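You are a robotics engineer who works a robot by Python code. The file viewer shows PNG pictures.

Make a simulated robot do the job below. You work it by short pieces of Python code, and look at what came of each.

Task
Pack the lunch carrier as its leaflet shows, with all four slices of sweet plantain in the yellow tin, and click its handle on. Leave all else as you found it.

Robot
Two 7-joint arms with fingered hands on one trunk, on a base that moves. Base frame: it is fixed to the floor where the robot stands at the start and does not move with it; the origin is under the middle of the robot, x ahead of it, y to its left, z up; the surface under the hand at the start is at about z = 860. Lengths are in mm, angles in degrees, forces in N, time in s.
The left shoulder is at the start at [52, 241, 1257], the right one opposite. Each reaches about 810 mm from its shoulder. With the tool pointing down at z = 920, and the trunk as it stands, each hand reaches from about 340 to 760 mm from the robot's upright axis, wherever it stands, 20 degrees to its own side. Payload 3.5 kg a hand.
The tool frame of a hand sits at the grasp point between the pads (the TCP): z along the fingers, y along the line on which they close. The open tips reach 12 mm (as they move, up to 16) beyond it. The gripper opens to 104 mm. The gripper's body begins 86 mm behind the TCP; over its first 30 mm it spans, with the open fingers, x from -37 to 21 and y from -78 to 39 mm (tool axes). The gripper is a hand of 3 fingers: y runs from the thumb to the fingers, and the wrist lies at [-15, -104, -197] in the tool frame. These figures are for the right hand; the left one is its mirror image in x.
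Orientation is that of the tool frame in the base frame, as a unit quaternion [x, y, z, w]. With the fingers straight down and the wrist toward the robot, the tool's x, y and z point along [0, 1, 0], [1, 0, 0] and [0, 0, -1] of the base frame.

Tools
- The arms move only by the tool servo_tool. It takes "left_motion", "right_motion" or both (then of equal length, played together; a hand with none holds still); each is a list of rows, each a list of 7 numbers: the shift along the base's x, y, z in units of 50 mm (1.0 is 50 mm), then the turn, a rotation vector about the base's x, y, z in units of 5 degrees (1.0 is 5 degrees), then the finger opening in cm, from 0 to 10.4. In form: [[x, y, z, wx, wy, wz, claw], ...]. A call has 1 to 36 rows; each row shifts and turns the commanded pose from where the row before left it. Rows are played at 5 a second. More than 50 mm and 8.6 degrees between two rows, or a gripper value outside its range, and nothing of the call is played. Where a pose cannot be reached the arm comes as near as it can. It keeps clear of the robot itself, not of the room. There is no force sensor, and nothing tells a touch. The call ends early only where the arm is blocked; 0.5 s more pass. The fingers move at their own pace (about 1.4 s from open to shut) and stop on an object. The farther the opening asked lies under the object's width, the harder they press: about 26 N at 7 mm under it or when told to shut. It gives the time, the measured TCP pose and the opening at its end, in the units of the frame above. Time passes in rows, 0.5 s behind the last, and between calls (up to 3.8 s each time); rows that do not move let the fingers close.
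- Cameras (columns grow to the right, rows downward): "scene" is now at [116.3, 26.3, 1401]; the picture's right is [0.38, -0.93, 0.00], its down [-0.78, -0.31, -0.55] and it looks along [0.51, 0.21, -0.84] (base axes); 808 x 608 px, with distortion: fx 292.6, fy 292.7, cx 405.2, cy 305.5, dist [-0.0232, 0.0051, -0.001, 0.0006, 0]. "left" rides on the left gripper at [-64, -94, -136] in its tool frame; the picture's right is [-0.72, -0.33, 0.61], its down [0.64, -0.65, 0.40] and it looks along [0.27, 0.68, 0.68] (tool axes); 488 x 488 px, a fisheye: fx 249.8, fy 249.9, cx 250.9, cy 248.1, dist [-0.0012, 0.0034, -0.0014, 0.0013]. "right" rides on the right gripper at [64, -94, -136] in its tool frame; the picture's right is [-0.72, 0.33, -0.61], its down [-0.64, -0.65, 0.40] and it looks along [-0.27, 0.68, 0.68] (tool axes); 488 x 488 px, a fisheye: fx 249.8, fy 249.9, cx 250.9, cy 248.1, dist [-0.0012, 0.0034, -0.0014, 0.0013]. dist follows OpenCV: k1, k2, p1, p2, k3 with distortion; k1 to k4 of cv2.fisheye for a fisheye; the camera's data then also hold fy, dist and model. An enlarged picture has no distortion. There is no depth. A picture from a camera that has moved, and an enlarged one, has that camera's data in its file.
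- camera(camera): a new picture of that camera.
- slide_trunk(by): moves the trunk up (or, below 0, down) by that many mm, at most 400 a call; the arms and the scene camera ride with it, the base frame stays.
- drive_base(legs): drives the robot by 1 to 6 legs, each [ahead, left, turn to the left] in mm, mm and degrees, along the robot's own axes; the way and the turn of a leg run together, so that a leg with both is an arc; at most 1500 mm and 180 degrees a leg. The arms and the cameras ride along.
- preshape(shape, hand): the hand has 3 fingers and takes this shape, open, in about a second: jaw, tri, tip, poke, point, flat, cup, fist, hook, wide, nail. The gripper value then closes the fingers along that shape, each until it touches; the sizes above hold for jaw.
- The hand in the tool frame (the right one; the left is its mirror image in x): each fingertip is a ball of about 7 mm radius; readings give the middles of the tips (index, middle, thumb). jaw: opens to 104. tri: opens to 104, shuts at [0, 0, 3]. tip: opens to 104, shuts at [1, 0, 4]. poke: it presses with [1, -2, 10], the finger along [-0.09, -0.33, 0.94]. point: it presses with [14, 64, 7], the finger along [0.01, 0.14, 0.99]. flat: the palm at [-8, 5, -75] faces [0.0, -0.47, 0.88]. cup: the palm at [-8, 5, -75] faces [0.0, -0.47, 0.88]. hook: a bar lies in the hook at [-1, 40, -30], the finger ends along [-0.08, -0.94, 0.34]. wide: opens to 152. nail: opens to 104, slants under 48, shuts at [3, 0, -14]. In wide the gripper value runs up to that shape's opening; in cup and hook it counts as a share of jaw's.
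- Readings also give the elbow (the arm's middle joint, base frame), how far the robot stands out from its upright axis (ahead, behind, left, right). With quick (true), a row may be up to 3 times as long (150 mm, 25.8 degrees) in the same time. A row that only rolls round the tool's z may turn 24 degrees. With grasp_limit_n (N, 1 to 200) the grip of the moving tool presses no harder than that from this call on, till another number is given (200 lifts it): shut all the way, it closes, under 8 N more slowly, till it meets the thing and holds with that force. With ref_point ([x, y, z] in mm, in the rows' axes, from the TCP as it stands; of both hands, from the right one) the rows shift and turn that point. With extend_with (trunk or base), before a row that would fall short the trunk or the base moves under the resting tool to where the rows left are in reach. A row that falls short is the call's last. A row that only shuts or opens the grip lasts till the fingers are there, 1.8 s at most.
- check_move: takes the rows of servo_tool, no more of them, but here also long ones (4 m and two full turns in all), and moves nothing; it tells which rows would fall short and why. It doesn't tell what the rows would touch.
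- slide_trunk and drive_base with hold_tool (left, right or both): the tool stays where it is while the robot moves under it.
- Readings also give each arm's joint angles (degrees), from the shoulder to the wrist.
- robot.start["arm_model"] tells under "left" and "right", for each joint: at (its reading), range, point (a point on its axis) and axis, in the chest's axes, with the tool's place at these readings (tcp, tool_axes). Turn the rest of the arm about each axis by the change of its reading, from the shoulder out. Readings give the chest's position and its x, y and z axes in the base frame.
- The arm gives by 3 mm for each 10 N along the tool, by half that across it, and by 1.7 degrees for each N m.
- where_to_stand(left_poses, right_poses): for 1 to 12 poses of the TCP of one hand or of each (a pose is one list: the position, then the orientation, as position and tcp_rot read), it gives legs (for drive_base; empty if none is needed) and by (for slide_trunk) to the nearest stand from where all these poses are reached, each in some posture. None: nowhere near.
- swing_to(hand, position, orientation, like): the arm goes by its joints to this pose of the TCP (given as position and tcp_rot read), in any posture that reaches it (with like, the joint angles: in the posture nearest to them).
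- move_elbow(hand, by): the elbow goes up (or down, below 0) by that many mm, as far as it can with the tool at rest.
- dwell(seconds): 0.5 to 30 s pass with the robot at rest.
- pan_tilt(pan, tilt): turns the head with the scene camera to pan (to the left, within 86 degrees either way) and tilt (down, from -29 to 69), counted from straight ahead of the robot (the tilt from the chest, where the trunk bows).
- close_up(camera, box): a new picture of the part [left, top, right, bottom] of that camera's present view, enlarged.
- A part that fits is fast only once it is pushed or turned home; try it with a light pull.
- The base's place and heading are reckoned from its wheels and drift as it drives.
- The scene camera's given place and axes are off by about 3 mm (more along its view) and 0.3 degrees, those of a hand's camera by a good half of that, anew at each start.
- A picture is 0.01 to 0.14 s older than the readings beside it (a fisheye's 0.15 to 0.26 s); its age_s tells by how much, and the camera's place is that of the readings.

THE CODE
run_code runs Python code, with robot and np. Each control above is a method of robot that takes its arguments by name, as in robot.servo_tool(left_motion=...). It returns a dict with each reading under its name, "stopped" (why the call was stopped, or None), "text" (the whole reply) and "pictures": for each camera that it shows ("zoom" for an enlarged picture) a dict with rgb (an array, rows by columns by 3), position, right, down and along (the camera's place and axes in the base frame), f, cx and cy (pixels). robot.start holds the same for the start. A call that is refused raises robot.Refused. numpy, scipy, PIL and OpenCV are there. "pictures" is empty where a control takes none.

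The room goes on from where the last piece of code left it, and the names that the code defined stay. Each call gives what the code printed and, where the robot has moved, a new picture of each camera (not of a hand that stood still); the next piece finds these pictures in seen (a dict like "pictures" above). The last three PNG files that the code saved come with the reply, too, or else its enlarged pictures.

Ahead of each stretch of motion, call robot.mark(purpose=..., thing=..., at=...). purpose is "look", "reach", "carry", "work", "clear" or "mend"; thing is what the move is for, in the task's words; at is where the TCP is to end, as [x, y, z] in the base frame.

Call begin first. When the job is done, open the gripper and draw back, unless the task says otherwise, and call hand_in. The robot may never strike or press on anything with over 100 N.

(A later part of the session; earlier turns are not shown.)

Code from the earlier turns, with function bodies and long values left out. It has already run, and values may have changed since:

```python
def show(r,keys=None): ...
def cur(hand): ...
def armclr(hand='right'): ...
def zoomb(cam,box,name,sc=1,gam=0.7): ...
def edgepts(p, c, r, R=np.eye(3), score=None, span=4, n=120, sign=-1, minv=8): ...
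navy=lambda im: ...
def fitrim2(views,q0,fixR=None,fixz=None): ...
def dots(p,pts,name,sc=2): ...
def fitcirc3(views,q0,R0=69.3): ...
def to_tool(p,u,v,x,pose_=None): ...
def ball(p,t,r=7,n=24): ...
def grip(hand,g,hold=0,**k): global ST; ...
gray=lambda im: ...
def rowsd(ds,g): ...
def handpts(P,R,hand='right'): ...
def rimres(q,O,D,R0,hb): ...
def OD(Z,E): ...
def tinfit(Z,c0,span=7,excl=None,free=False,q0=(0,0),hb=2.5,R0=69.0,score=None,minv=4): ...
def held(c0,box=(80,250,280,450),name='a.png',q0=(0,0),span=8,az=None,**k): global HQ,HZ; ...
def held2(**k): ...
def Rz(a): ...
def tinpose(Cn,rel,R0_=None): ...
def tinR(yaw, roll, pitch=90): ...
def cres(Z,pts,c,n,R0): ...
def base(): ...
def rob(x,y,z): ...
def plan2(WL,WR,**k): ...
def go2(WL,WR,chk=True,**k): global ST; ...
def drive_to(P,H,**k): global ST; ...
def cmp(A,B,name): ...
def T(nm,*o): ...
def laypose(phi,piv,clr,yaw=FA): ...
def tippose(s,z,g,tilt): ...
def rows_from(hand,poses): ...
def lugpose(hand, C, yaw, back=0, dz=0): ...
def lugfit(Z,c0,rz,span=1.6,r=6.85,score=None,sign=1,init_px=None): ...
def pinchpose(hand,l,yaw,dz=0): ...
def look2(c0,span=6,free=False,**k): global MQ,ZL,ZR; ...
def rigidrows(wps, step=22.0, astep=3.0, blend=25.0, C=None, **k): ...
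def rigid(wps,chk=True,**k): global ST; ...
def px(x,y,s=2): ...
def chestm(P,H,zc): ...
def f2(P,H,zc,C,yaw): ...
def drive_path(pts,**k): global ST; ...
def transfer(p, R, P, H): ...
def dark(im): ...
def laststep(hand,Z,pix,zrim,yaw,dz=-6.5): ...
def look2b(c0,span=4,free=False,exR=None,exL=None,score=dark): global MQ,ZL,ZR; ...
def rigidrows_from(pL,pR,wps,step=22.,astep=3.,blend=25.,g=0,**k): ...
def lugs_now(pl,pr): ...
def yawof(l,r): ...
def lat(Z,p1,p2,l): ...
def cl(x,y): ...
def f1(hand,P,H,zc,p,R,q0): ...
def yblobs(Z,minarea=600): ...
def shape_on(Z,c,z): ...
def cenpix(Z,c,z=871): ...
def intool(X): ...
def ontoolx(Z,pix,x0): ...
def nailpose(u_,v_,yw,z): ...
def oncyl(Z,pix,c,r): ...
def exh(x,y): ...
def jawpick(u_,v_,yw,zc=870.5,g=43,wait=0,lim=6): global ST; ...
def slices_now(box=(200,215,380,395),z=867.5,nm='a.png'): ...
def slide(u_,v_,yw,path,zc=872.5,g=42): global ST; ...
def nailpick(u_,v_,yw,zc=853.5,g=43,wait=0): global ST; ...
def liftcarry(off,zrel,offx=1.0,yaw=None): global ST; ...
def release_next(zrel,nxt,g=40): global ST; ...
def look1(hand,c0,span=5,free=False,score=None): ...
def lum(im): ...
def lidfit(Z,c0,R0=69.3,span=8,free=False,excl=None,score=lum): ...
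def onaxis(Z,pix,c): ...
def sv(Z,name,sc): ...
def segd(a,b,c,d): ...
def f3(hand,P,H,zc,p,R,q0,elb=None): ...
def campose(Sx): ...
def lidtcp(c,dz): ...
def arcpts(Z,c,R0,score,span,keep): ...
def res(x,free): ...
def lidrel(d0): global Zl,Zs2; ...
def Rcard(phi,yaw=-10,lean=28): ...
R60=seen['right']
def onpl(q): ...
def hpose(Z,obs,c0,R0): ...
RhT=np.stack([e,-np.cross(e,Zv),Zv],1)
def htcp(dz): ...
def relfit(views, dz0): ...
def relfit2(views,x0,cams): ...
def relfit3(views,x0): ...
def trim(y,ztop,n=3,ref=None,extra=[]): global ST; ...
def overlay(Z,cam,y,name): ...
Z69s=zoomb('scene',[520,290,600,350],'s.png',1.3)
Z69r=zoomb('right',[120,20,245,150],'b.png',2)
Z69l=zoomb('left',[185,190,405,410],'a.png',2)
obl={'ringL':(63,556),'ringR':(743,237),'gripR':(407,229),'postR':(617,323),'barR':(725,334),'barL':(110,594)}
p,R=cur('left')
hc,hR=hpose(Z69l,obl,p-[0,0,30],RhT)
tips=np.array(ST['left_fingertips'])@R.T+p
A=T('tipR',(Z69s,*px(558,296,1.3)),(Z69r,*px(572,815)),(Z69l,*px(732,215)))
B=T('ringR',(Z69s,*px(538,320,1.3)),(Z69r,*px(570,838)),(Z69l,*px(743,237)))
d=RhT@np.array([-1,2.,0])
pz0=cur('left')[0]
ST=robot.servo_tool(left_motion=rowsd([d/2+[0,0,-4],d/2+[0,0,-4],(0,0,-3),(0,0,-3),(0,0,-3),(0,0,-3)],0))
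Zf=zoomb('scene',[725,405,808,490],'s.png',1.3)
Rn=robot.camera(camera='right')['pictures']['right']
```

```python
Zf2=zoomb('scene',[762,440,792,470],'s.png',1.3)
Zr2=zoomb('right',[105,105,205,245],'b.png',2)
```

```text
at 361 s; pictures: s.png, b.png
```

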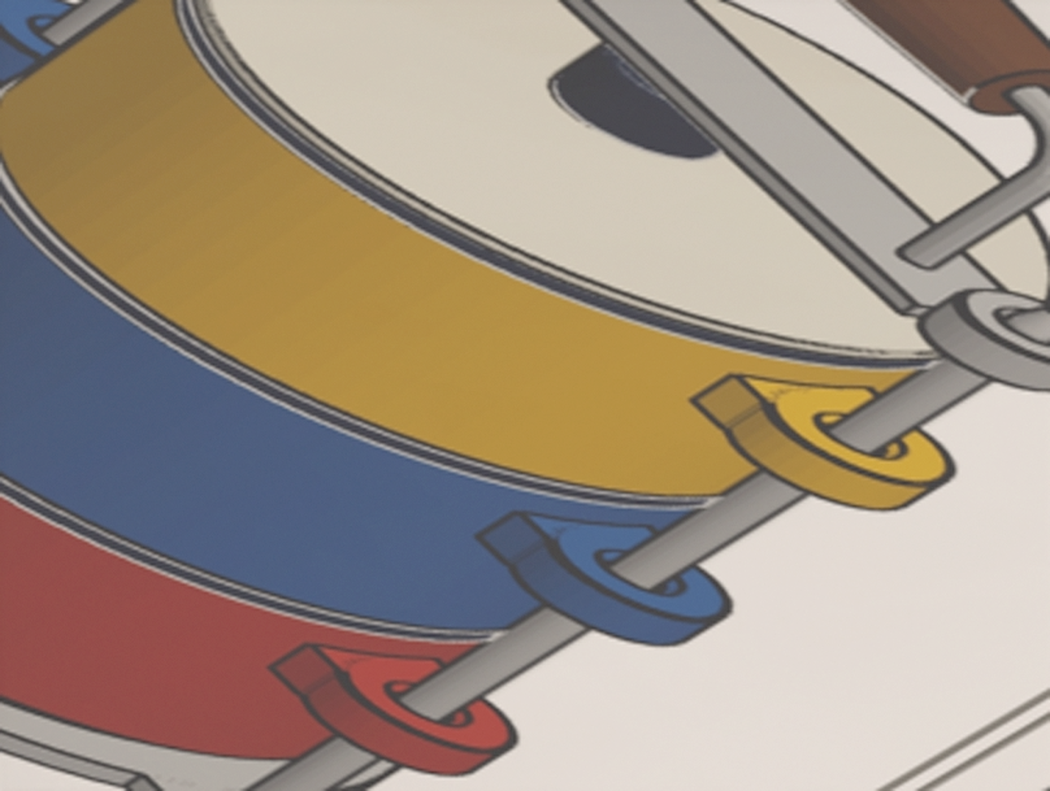

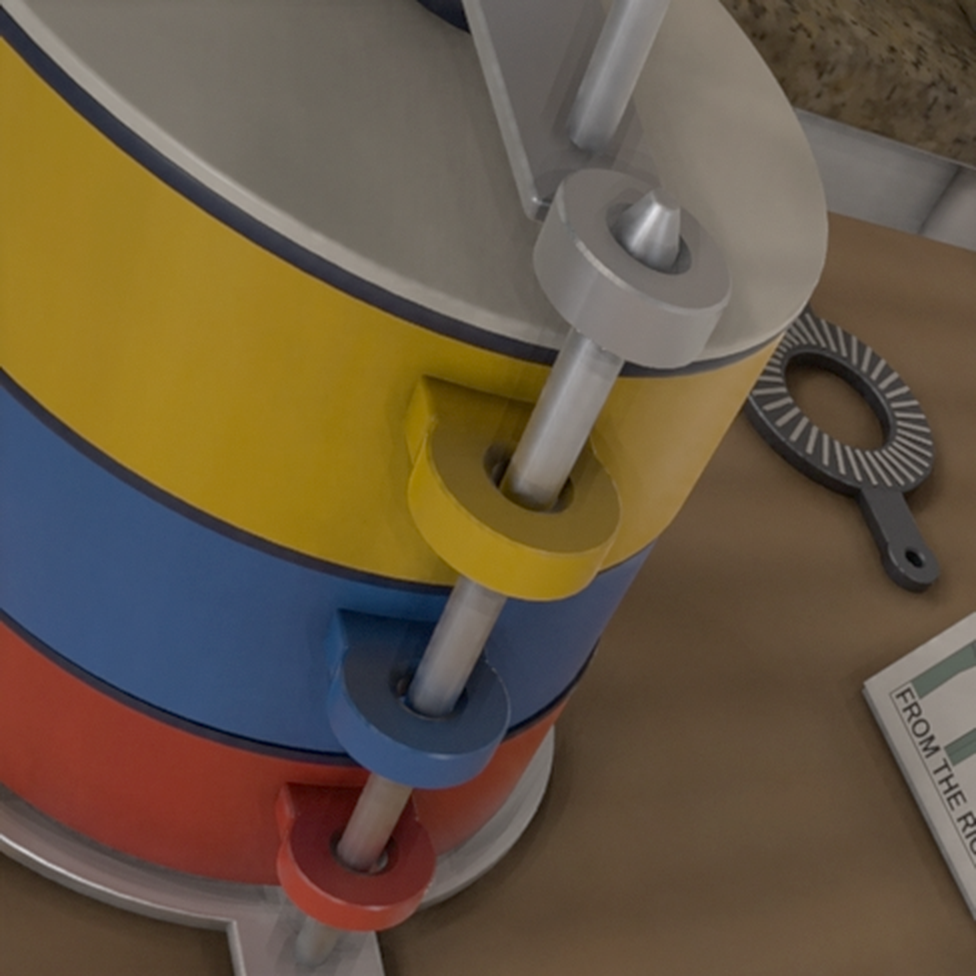

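```python
Zf3=zoomb('scene',[769,442,799,472],'s.png',1.3)
def cr(P):
    P=np.array(P,float); d=(P[-1]-P[0])/np.linalg.norm(P[-1]-P[0]); t=(P-P[0])@d
    # t=a z/(1+b z), z=0,1,2 at the lugs
    A=np.array([[1,-t[1]],[2,-2*t[2]]]); a,b=np.linalg.solve(A,t[1:3]); return [round(float((x/(a-b*x)-2)*65),1) for x in t[3:]]
print('real',cr([(361,852),(430,693),(529,476),(648,236),(662,200)]))
print('drawn',cr([(648,604),(742,548),(843,486),(919,438),(935,428)]))
```

```text
real [52.1, 58.4]
drawn [45.9, 55.2]
at 361 s; pictures: s.png
```

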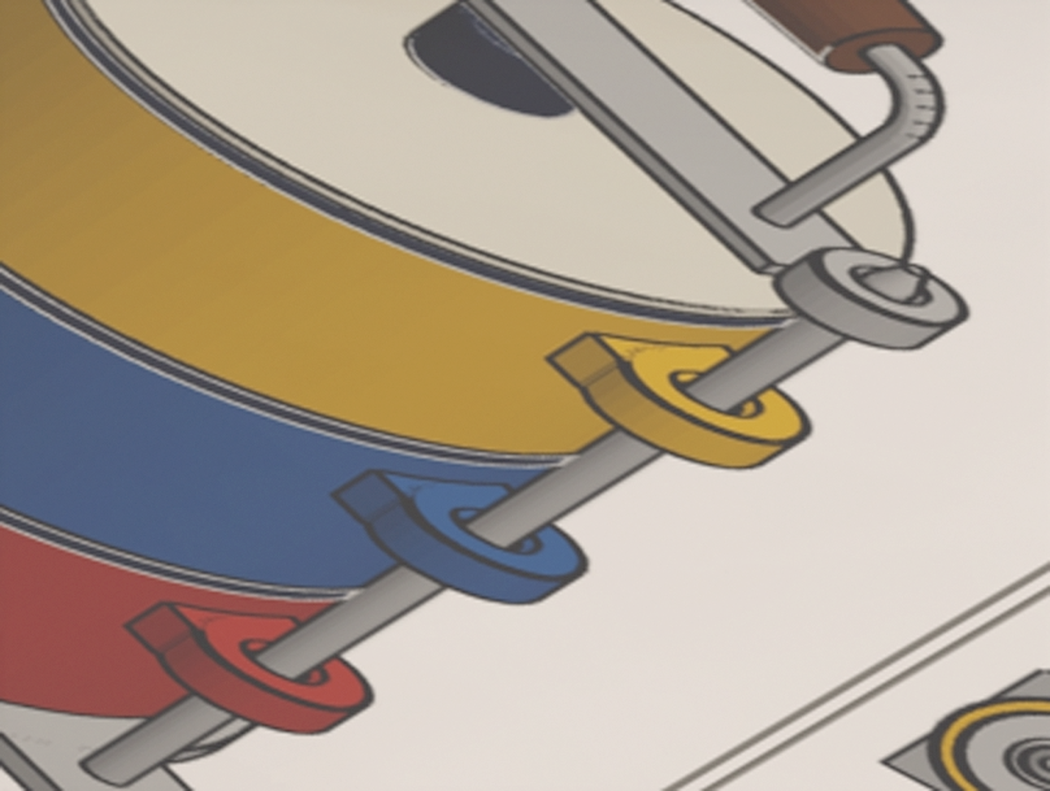

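```python
print('drawn',cr([(284,662),(496,530),(716,393),(894,283),(917,270)]))
robot.mark(purpose='work',thing='handle',at=[242.,526.,1116.])
pz1=cur('left')[0]
ST=robot.servo_tool(left_motion=rowsd([(0,0,6),(0,0,6),-d/2+[0,0,5],-d/2+[0,0,4],(0,0,3),(0,0,2.5),(0,0,2)],0)); show(ST,['left_pos','left_grip','left_finger','left_tcp','left_joint']); print(cur('left')[0]-pz0,'commanded dz 8.5')
Z71s=zoomb('scene',[520,290,600,350],'s.png',1.3)
Z71r=zoomb('right',[120,20,245,150],'b.png',2)
Z71l=zoomb('left',[185,190,405,410],'a.png',2)
```

```text
drawn [50.7, 57.0]
stopped None
left_position [243.4, 527.0, 1119.4]
left_tcp_rot [0.546, 0.831, 0.072, 0.079]
left_grip_width 0.0
left_fingertips [[-7.3, 3.8, 3.3], [10.4, 2.3, 1.9], [-0.4, -3.0, 1.4]]
left_joint angles [35.0, 1.9, -47.6, 118.0, -15.1, -109.4, 51.4]
[ 1.2  0.7 10.9] commanded dz 8.5
at 363 s; pictures: scene, left, s.png, b.png, a.png
```

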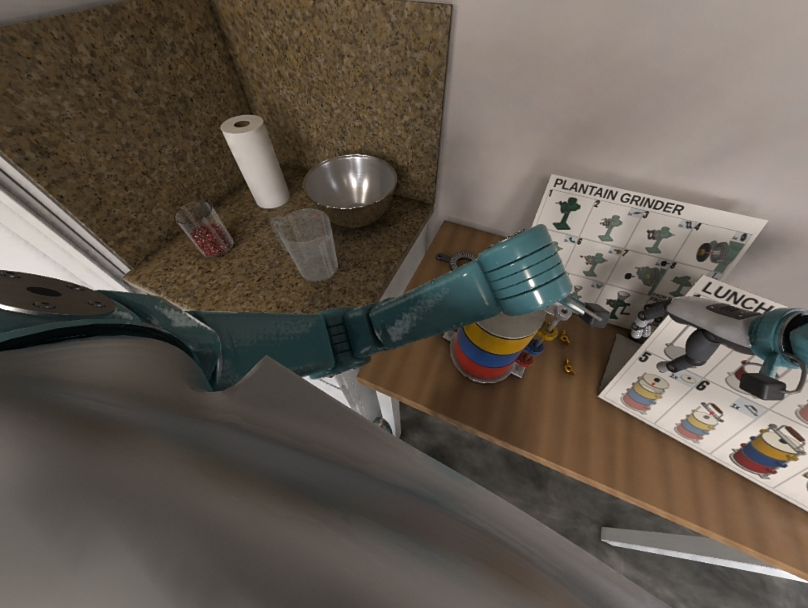

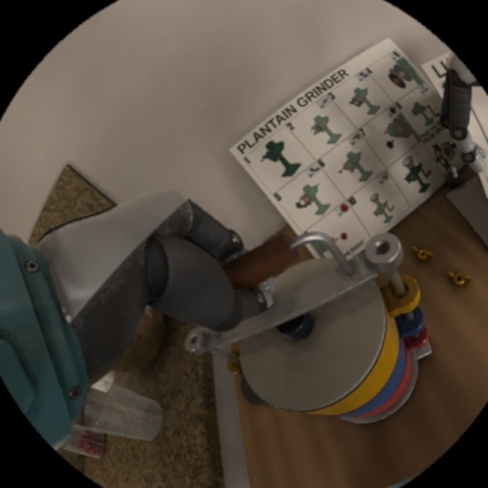

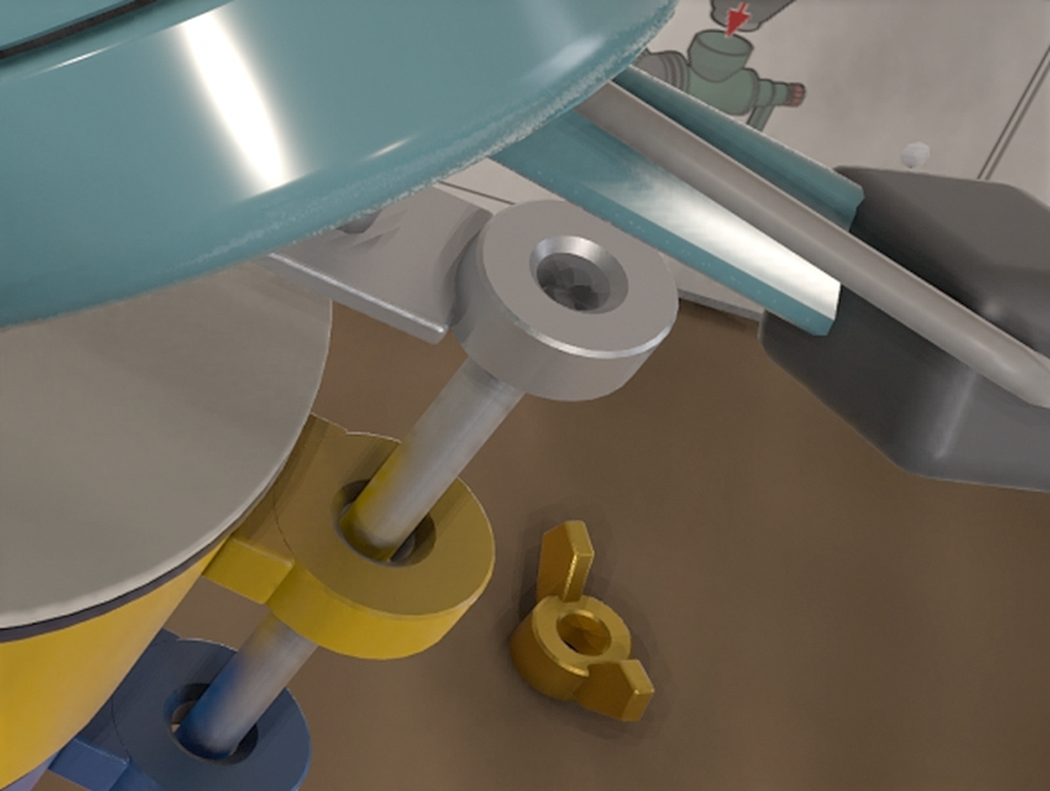

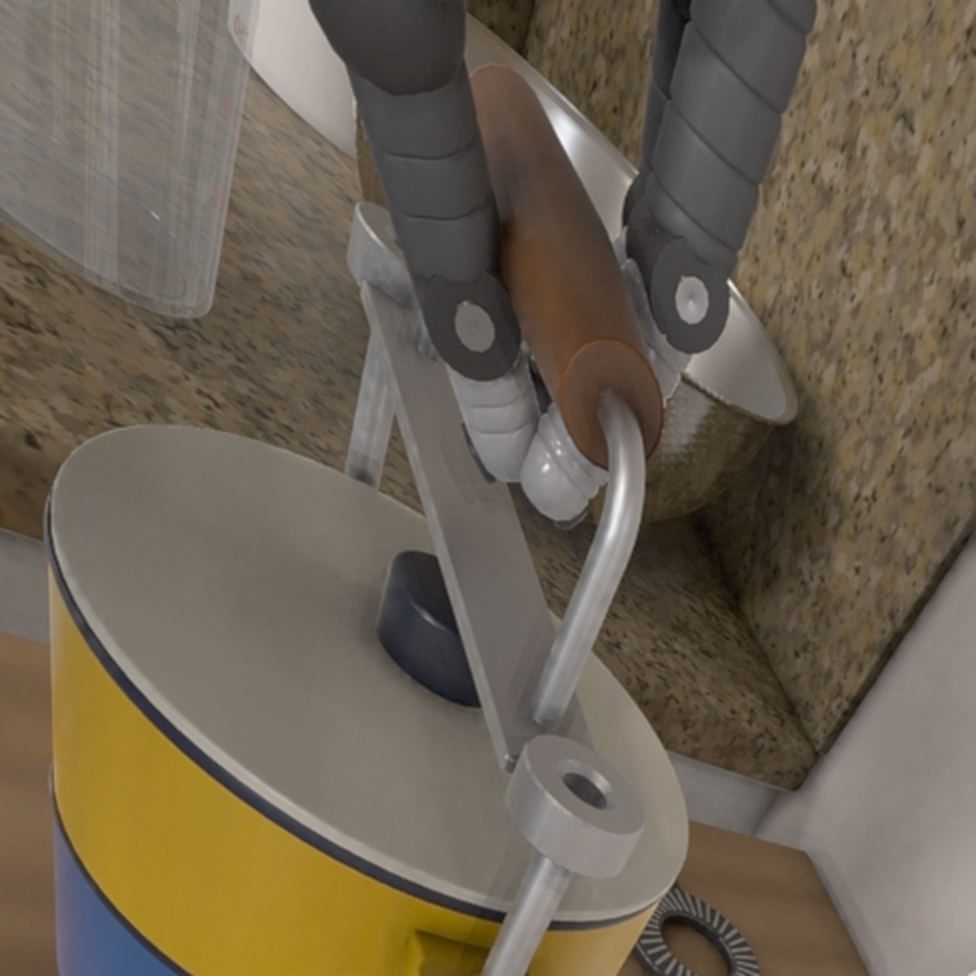

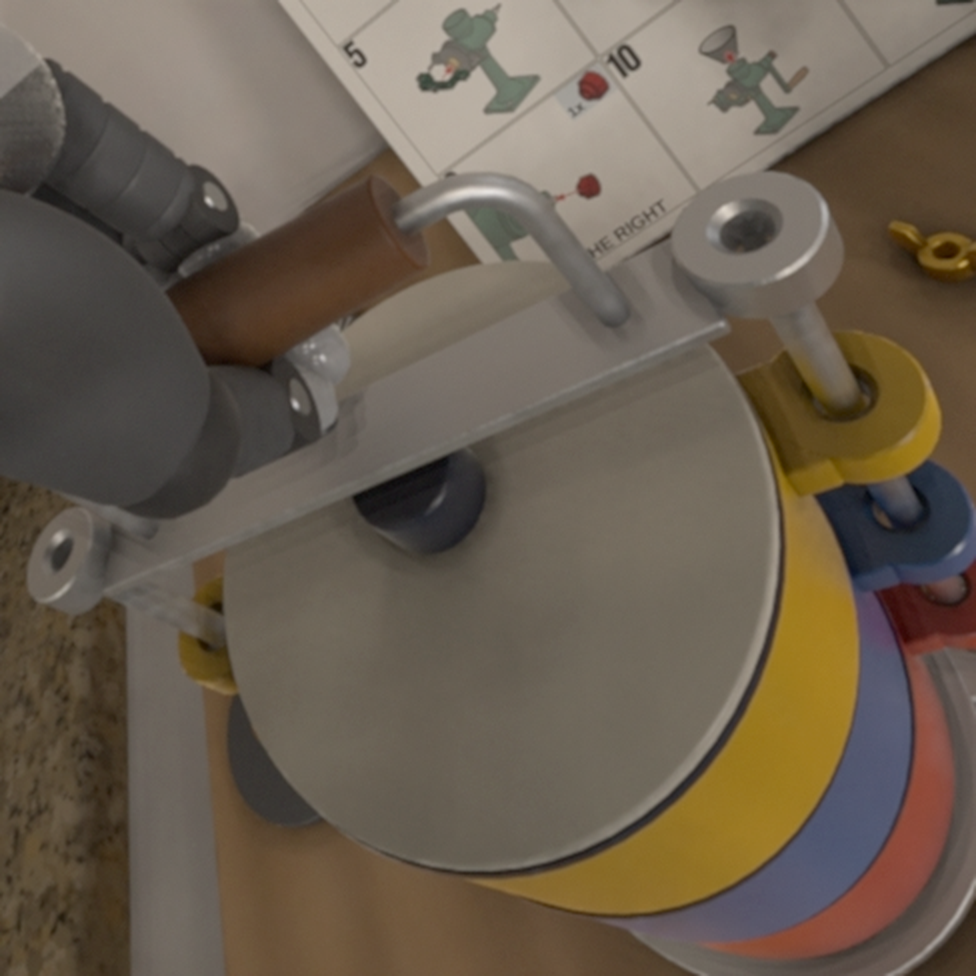

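```python
robot.mark(purpose='work',thing='handle',at=[241.,525.,1097.])
d=RhT@np.array([-1,2.,0])
ST=robot.servo_tool(left_motion=rowsd([(0,0,-3),(0,0,-4),(0,0,-4),d/2+[0,0,-4],d/2+[0,0,-3],(0,0,-3)],0)); show(ST,['left_pos','left_grip','left_finger','left_tcp','left_joint'])
Z72r=zoomb('right',[120,20,245,150],'b.png',2)
Z72l=zoomb('left',[170,180,400,410],'a.png',2)
Z72r2=zoomb('right',[145,100,195,150],'c.png',2)
```

```text
stopped None
left_position [241.1, 524.4, 1098.2]
left_tcp_rot [0.546, 0.831, 0.072, 0.078]
left_grip_width 0.0
left_fingertips [[-4.9, 6.1, 4.0], [10.3, 2.2, 2.0], [1.0, -0.5, 1.0]]
left_joint angles [33.3, 3.5, -49.5, 117.0, -15.4, -106.6, 54.0]
at 365 s; pictures: scene, left, b.png, a.png, c.png
```

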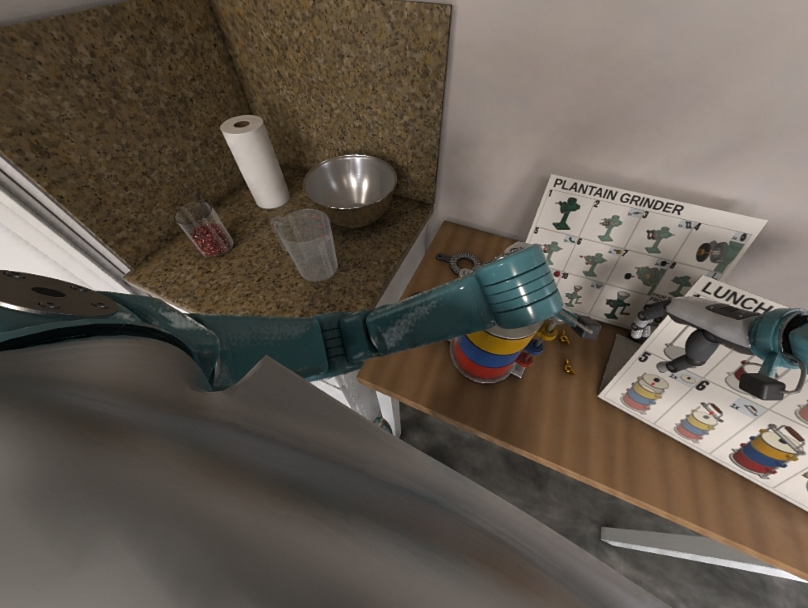

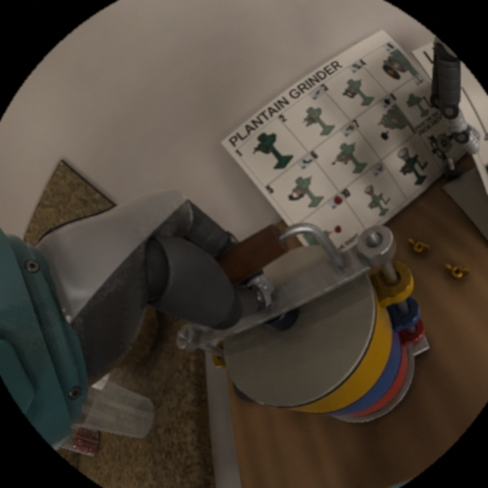

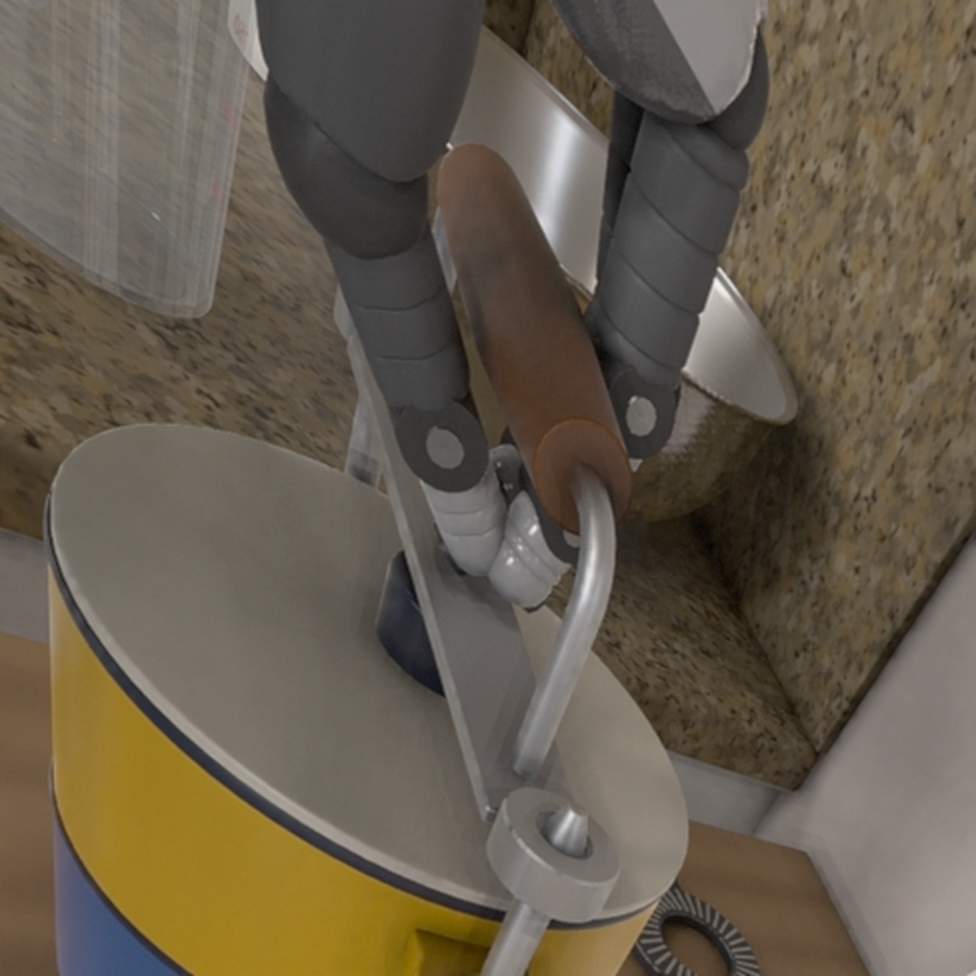

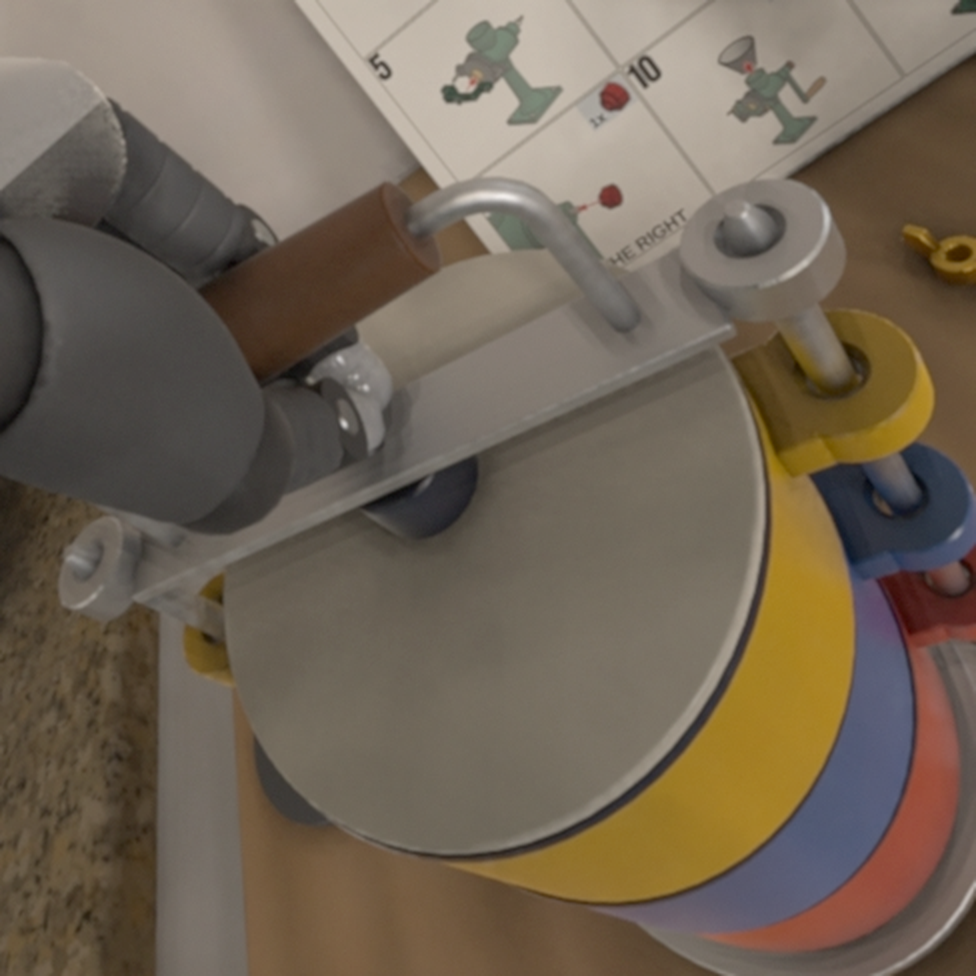

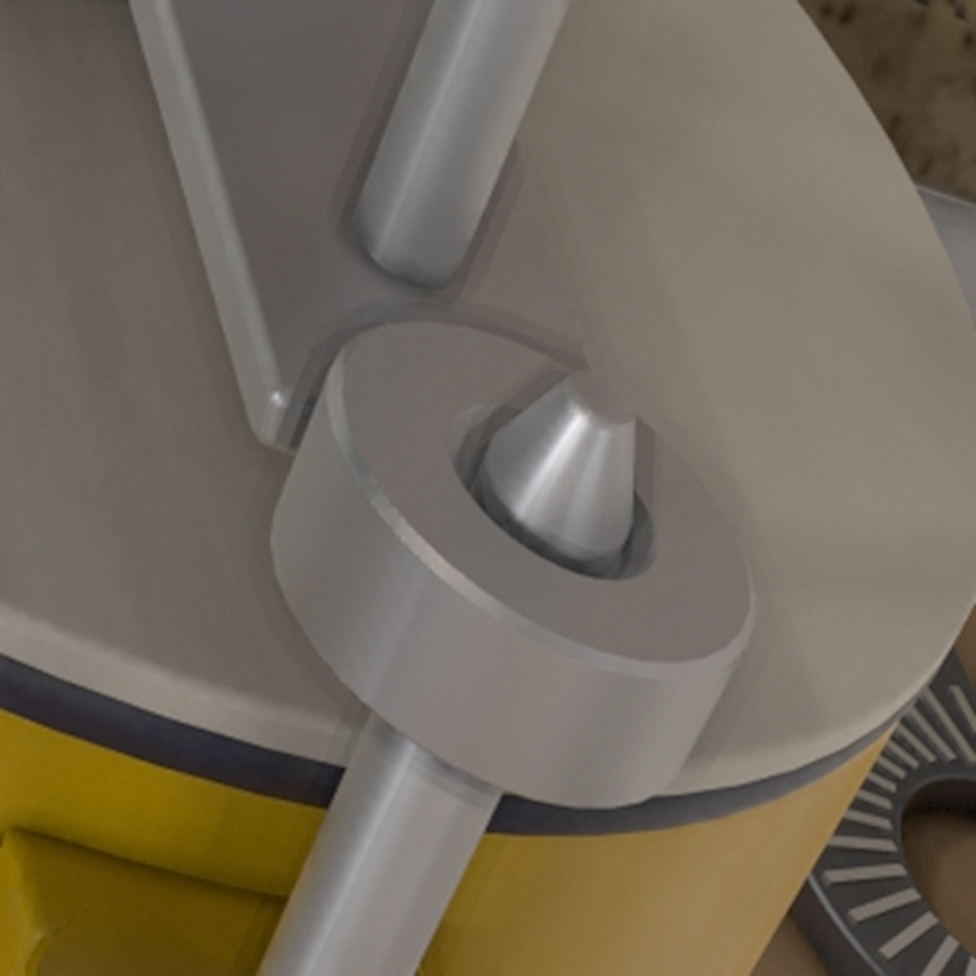

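```python
robot.mark(purpose='work',thing='handle',at=[242.,525.,1095.])
f=np.array([.92,.39,0])*.3
pz2=cur('left')[0]
ST=robot.servo_tool(left_motion=rowsd([f+[0,0,-3],f+[0,0,-3],f+[0,0,-3],f+[0,0,-2.5],f+[0,0,-2.5]],0)); show(ST,['left_pos','left_grip','left_finger','left_tcp','left_joint']); print(cur('left')[0]-pz2)
Z73r=zoomb('right',[120,20,245,150],'b.png',2)
Z73l=zoomb('left',[170,180,400,410],'a.png',2)
Z73r2=zoomb('right',[145,100,195,150],'c.png',2)
```

```text
stopped None
left_position [242.6, 525.1, 1096.5]
left_tcp_rot [0.545, 0.831, 0.072, 0.084]
left_grip_width 0.0
left_fingertips [[-6.6, 5.9, 4.1], [10.4, 4.5, 2.3], [0.5, 0.1, 1.6]]
left_joint angles [32.7, 3.7, -49.4, 116.9, -15.7, -105.4, 54.3]
[ 1.5  0.7 -1.7]
at 366 s; pictures: scene, b.png, a.png, c.png
```

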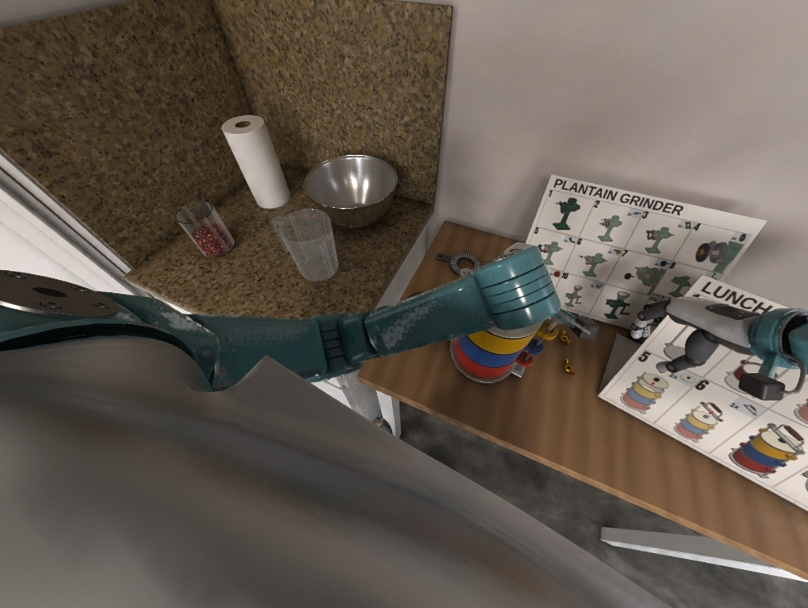

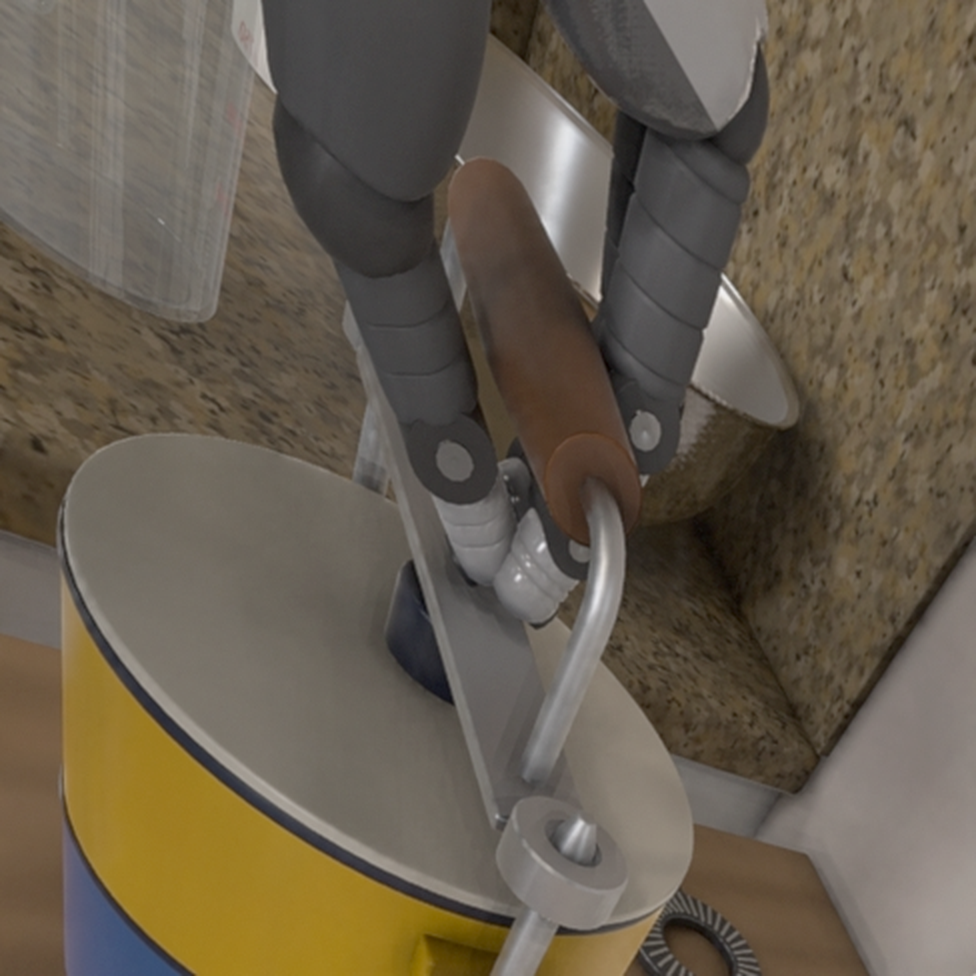

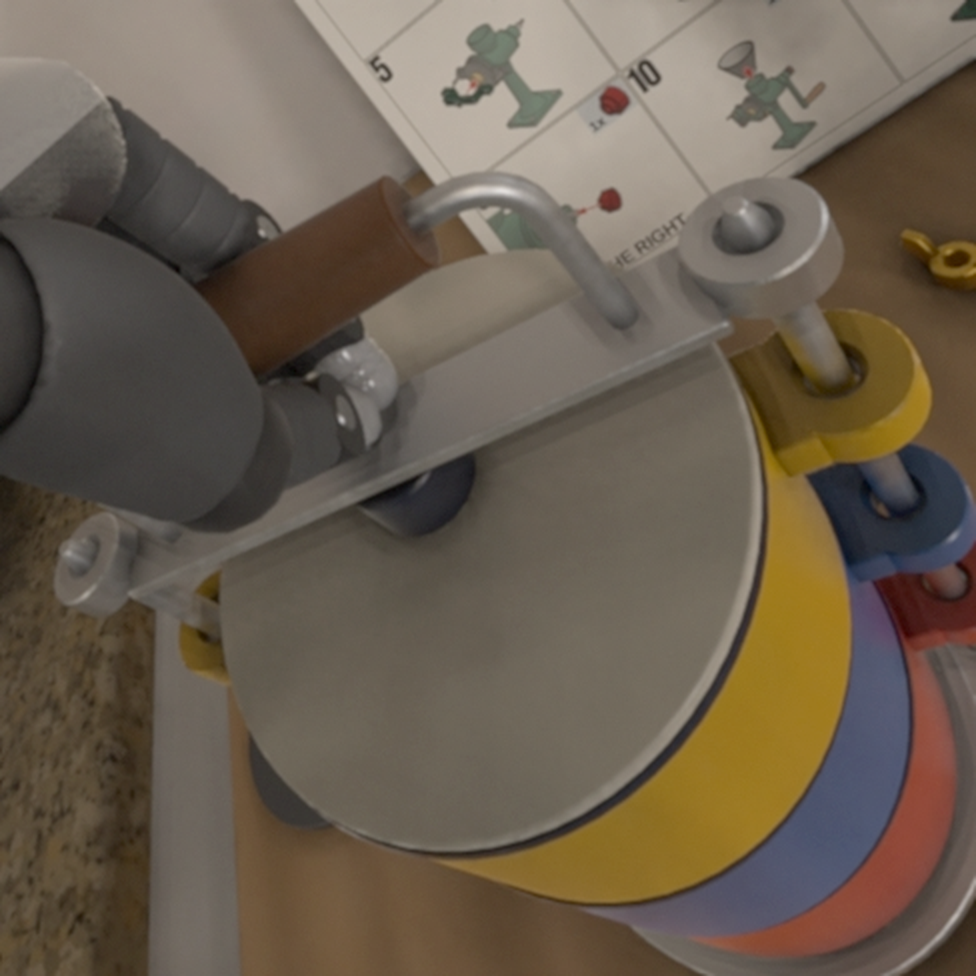

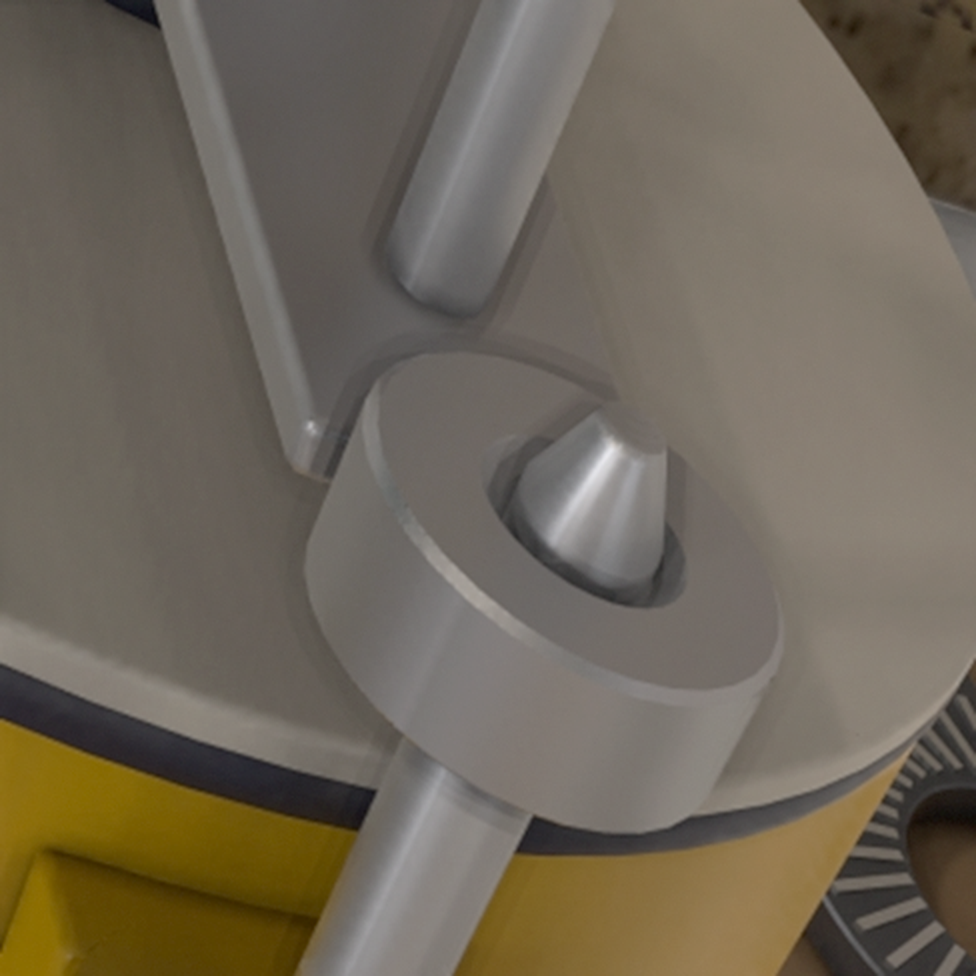

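```python
for Z,ob,nm in ((Z71l,{'ringL':(59,549),'ringR':(744,227),'gripR':(399,215),'postR':(615,313),'barR':(726,323),'barL':(104,586)},'pull'),(Z73l,{'ringL':(82,556),'ringR':(747,227),'gripR':(412,215),'postR':(622,317),'barR':(730,324),'barL':(130,590)},'press'),(Z72l,{'ringL':(87,559),'ringR':(751,229),'gripR':(414,221),'postR':(626,320),'barR':(733,326),'barL':(135,593)},'touch')):
    hc,hR=hpose(Z,ob,np.array([241,526,1098.]),RhT); print(nm,'handle - camera',(hc-Z['position']).round(2).tolist(),'cam z',Z['position'][2],'handle z',hc[2])
print(T('ring71',(Z71s,*px(579,273,1.3)),(Z71r,*px(584,782)),(Z71l,*px(744,227))))
Za=zoomb('right',[135,65,175,105],'b.png',2); Zb=zoomb('left',[262,295,312,345],'a.png',2)
```

```text
res [ 0.3 -1.8 -0.6 -1.2  0.6 -0.7 -0.7 -1.4  0.3  2.8  0.3  2.2]
pull handle - camera [86.55, 98.23, -127.46] cam z 1236.0 handle z 1108.541473113656
res [ 1.2 -2.1 -0.6 -0.2  0.4 -0.2  0.2 -2.1 -0.1  1.8 -1.1  2.5]
press handle - camera [89.25, 100.11, -117.9] cam z 1213.9 handle z 1095.998062338635
res [ 1.2 -2.  -0.8 -0.1  0.4 -0.4 -0.2 -2.5  0.4  2.2 -0.9  2.6]
touch handle - camera [87.19, 100.39, -119.35] cam z 1214.7 handle z 1095.3492427117942
ring71 [ 255.8  438.9 1110.9] table [ 375.9  341.7 1110.9] [2.7, 1.9, 1.5]
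[ 255.8  438.9 1110.9]
at 366 s; pictures: b.png, a.png
```

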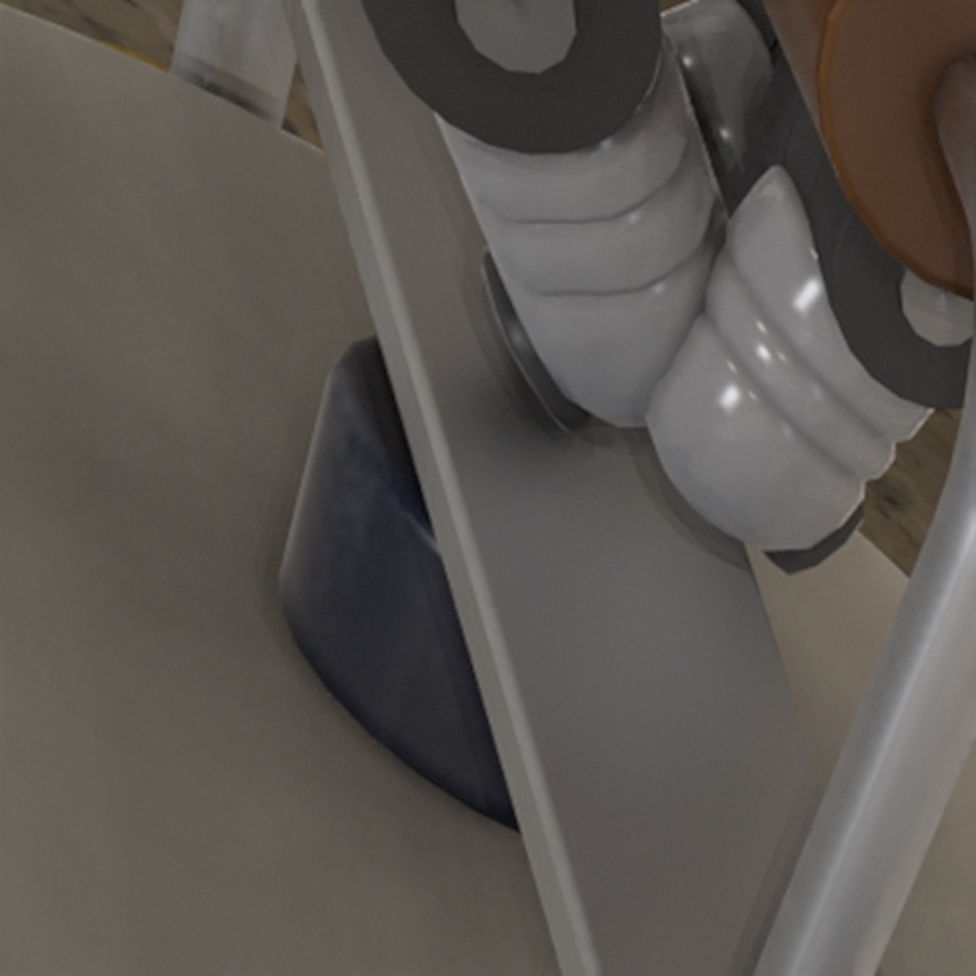

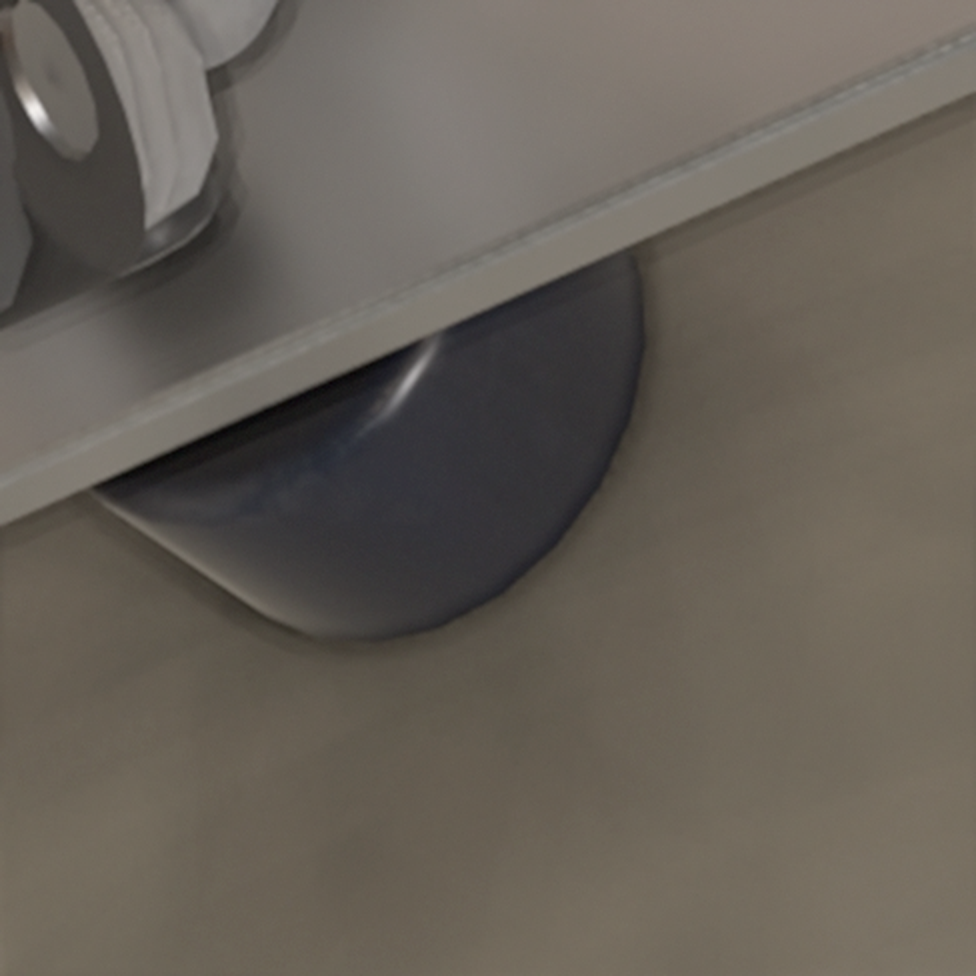

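```python
robot.mark(purpose='work',thing='handle',at=[242.,526.,1108.])
ST=robot.servo_tool(left_motion=rowsd([-2.5*f+[0,0,7],-2.5*f+[0,0,7],-d/2+[0,0,4],-d/2+[0,0,3],(0,0,1.8),(0,0,1.4)],0)); show(ST,['left_pos','left_grip','left_finger','left_tcp','left_joint']); print(cur('left')[0]-pz2)
Z74r=zoomb('right',[120,20,245,150],'b.png',2)
Z74l=zoomb('left',[185,190,405,410],'a.png',2)
Z74r2=zoomb('right',[145,100,195,150],'c.png',2)
```

```text
stopped None
left_position [244.2, 526.1, 1104.1]
left_tcp_rot [0.545, 0.831, 0.072, 0.078]
left_grip_width 0.0
left_fingertips [[-6.3, 4.4, 4.4], [9.4, 2.6, 1.9], [-0.5, -1.5, 1.2]]
left_joint angles [33.8, 2.8, -48.9, 117.0, -15.3, -107.4, 53.0]
[3.1 1.7 5.9]
at 367 s; pictures: scene, left, b.png, a.png, c.png
```

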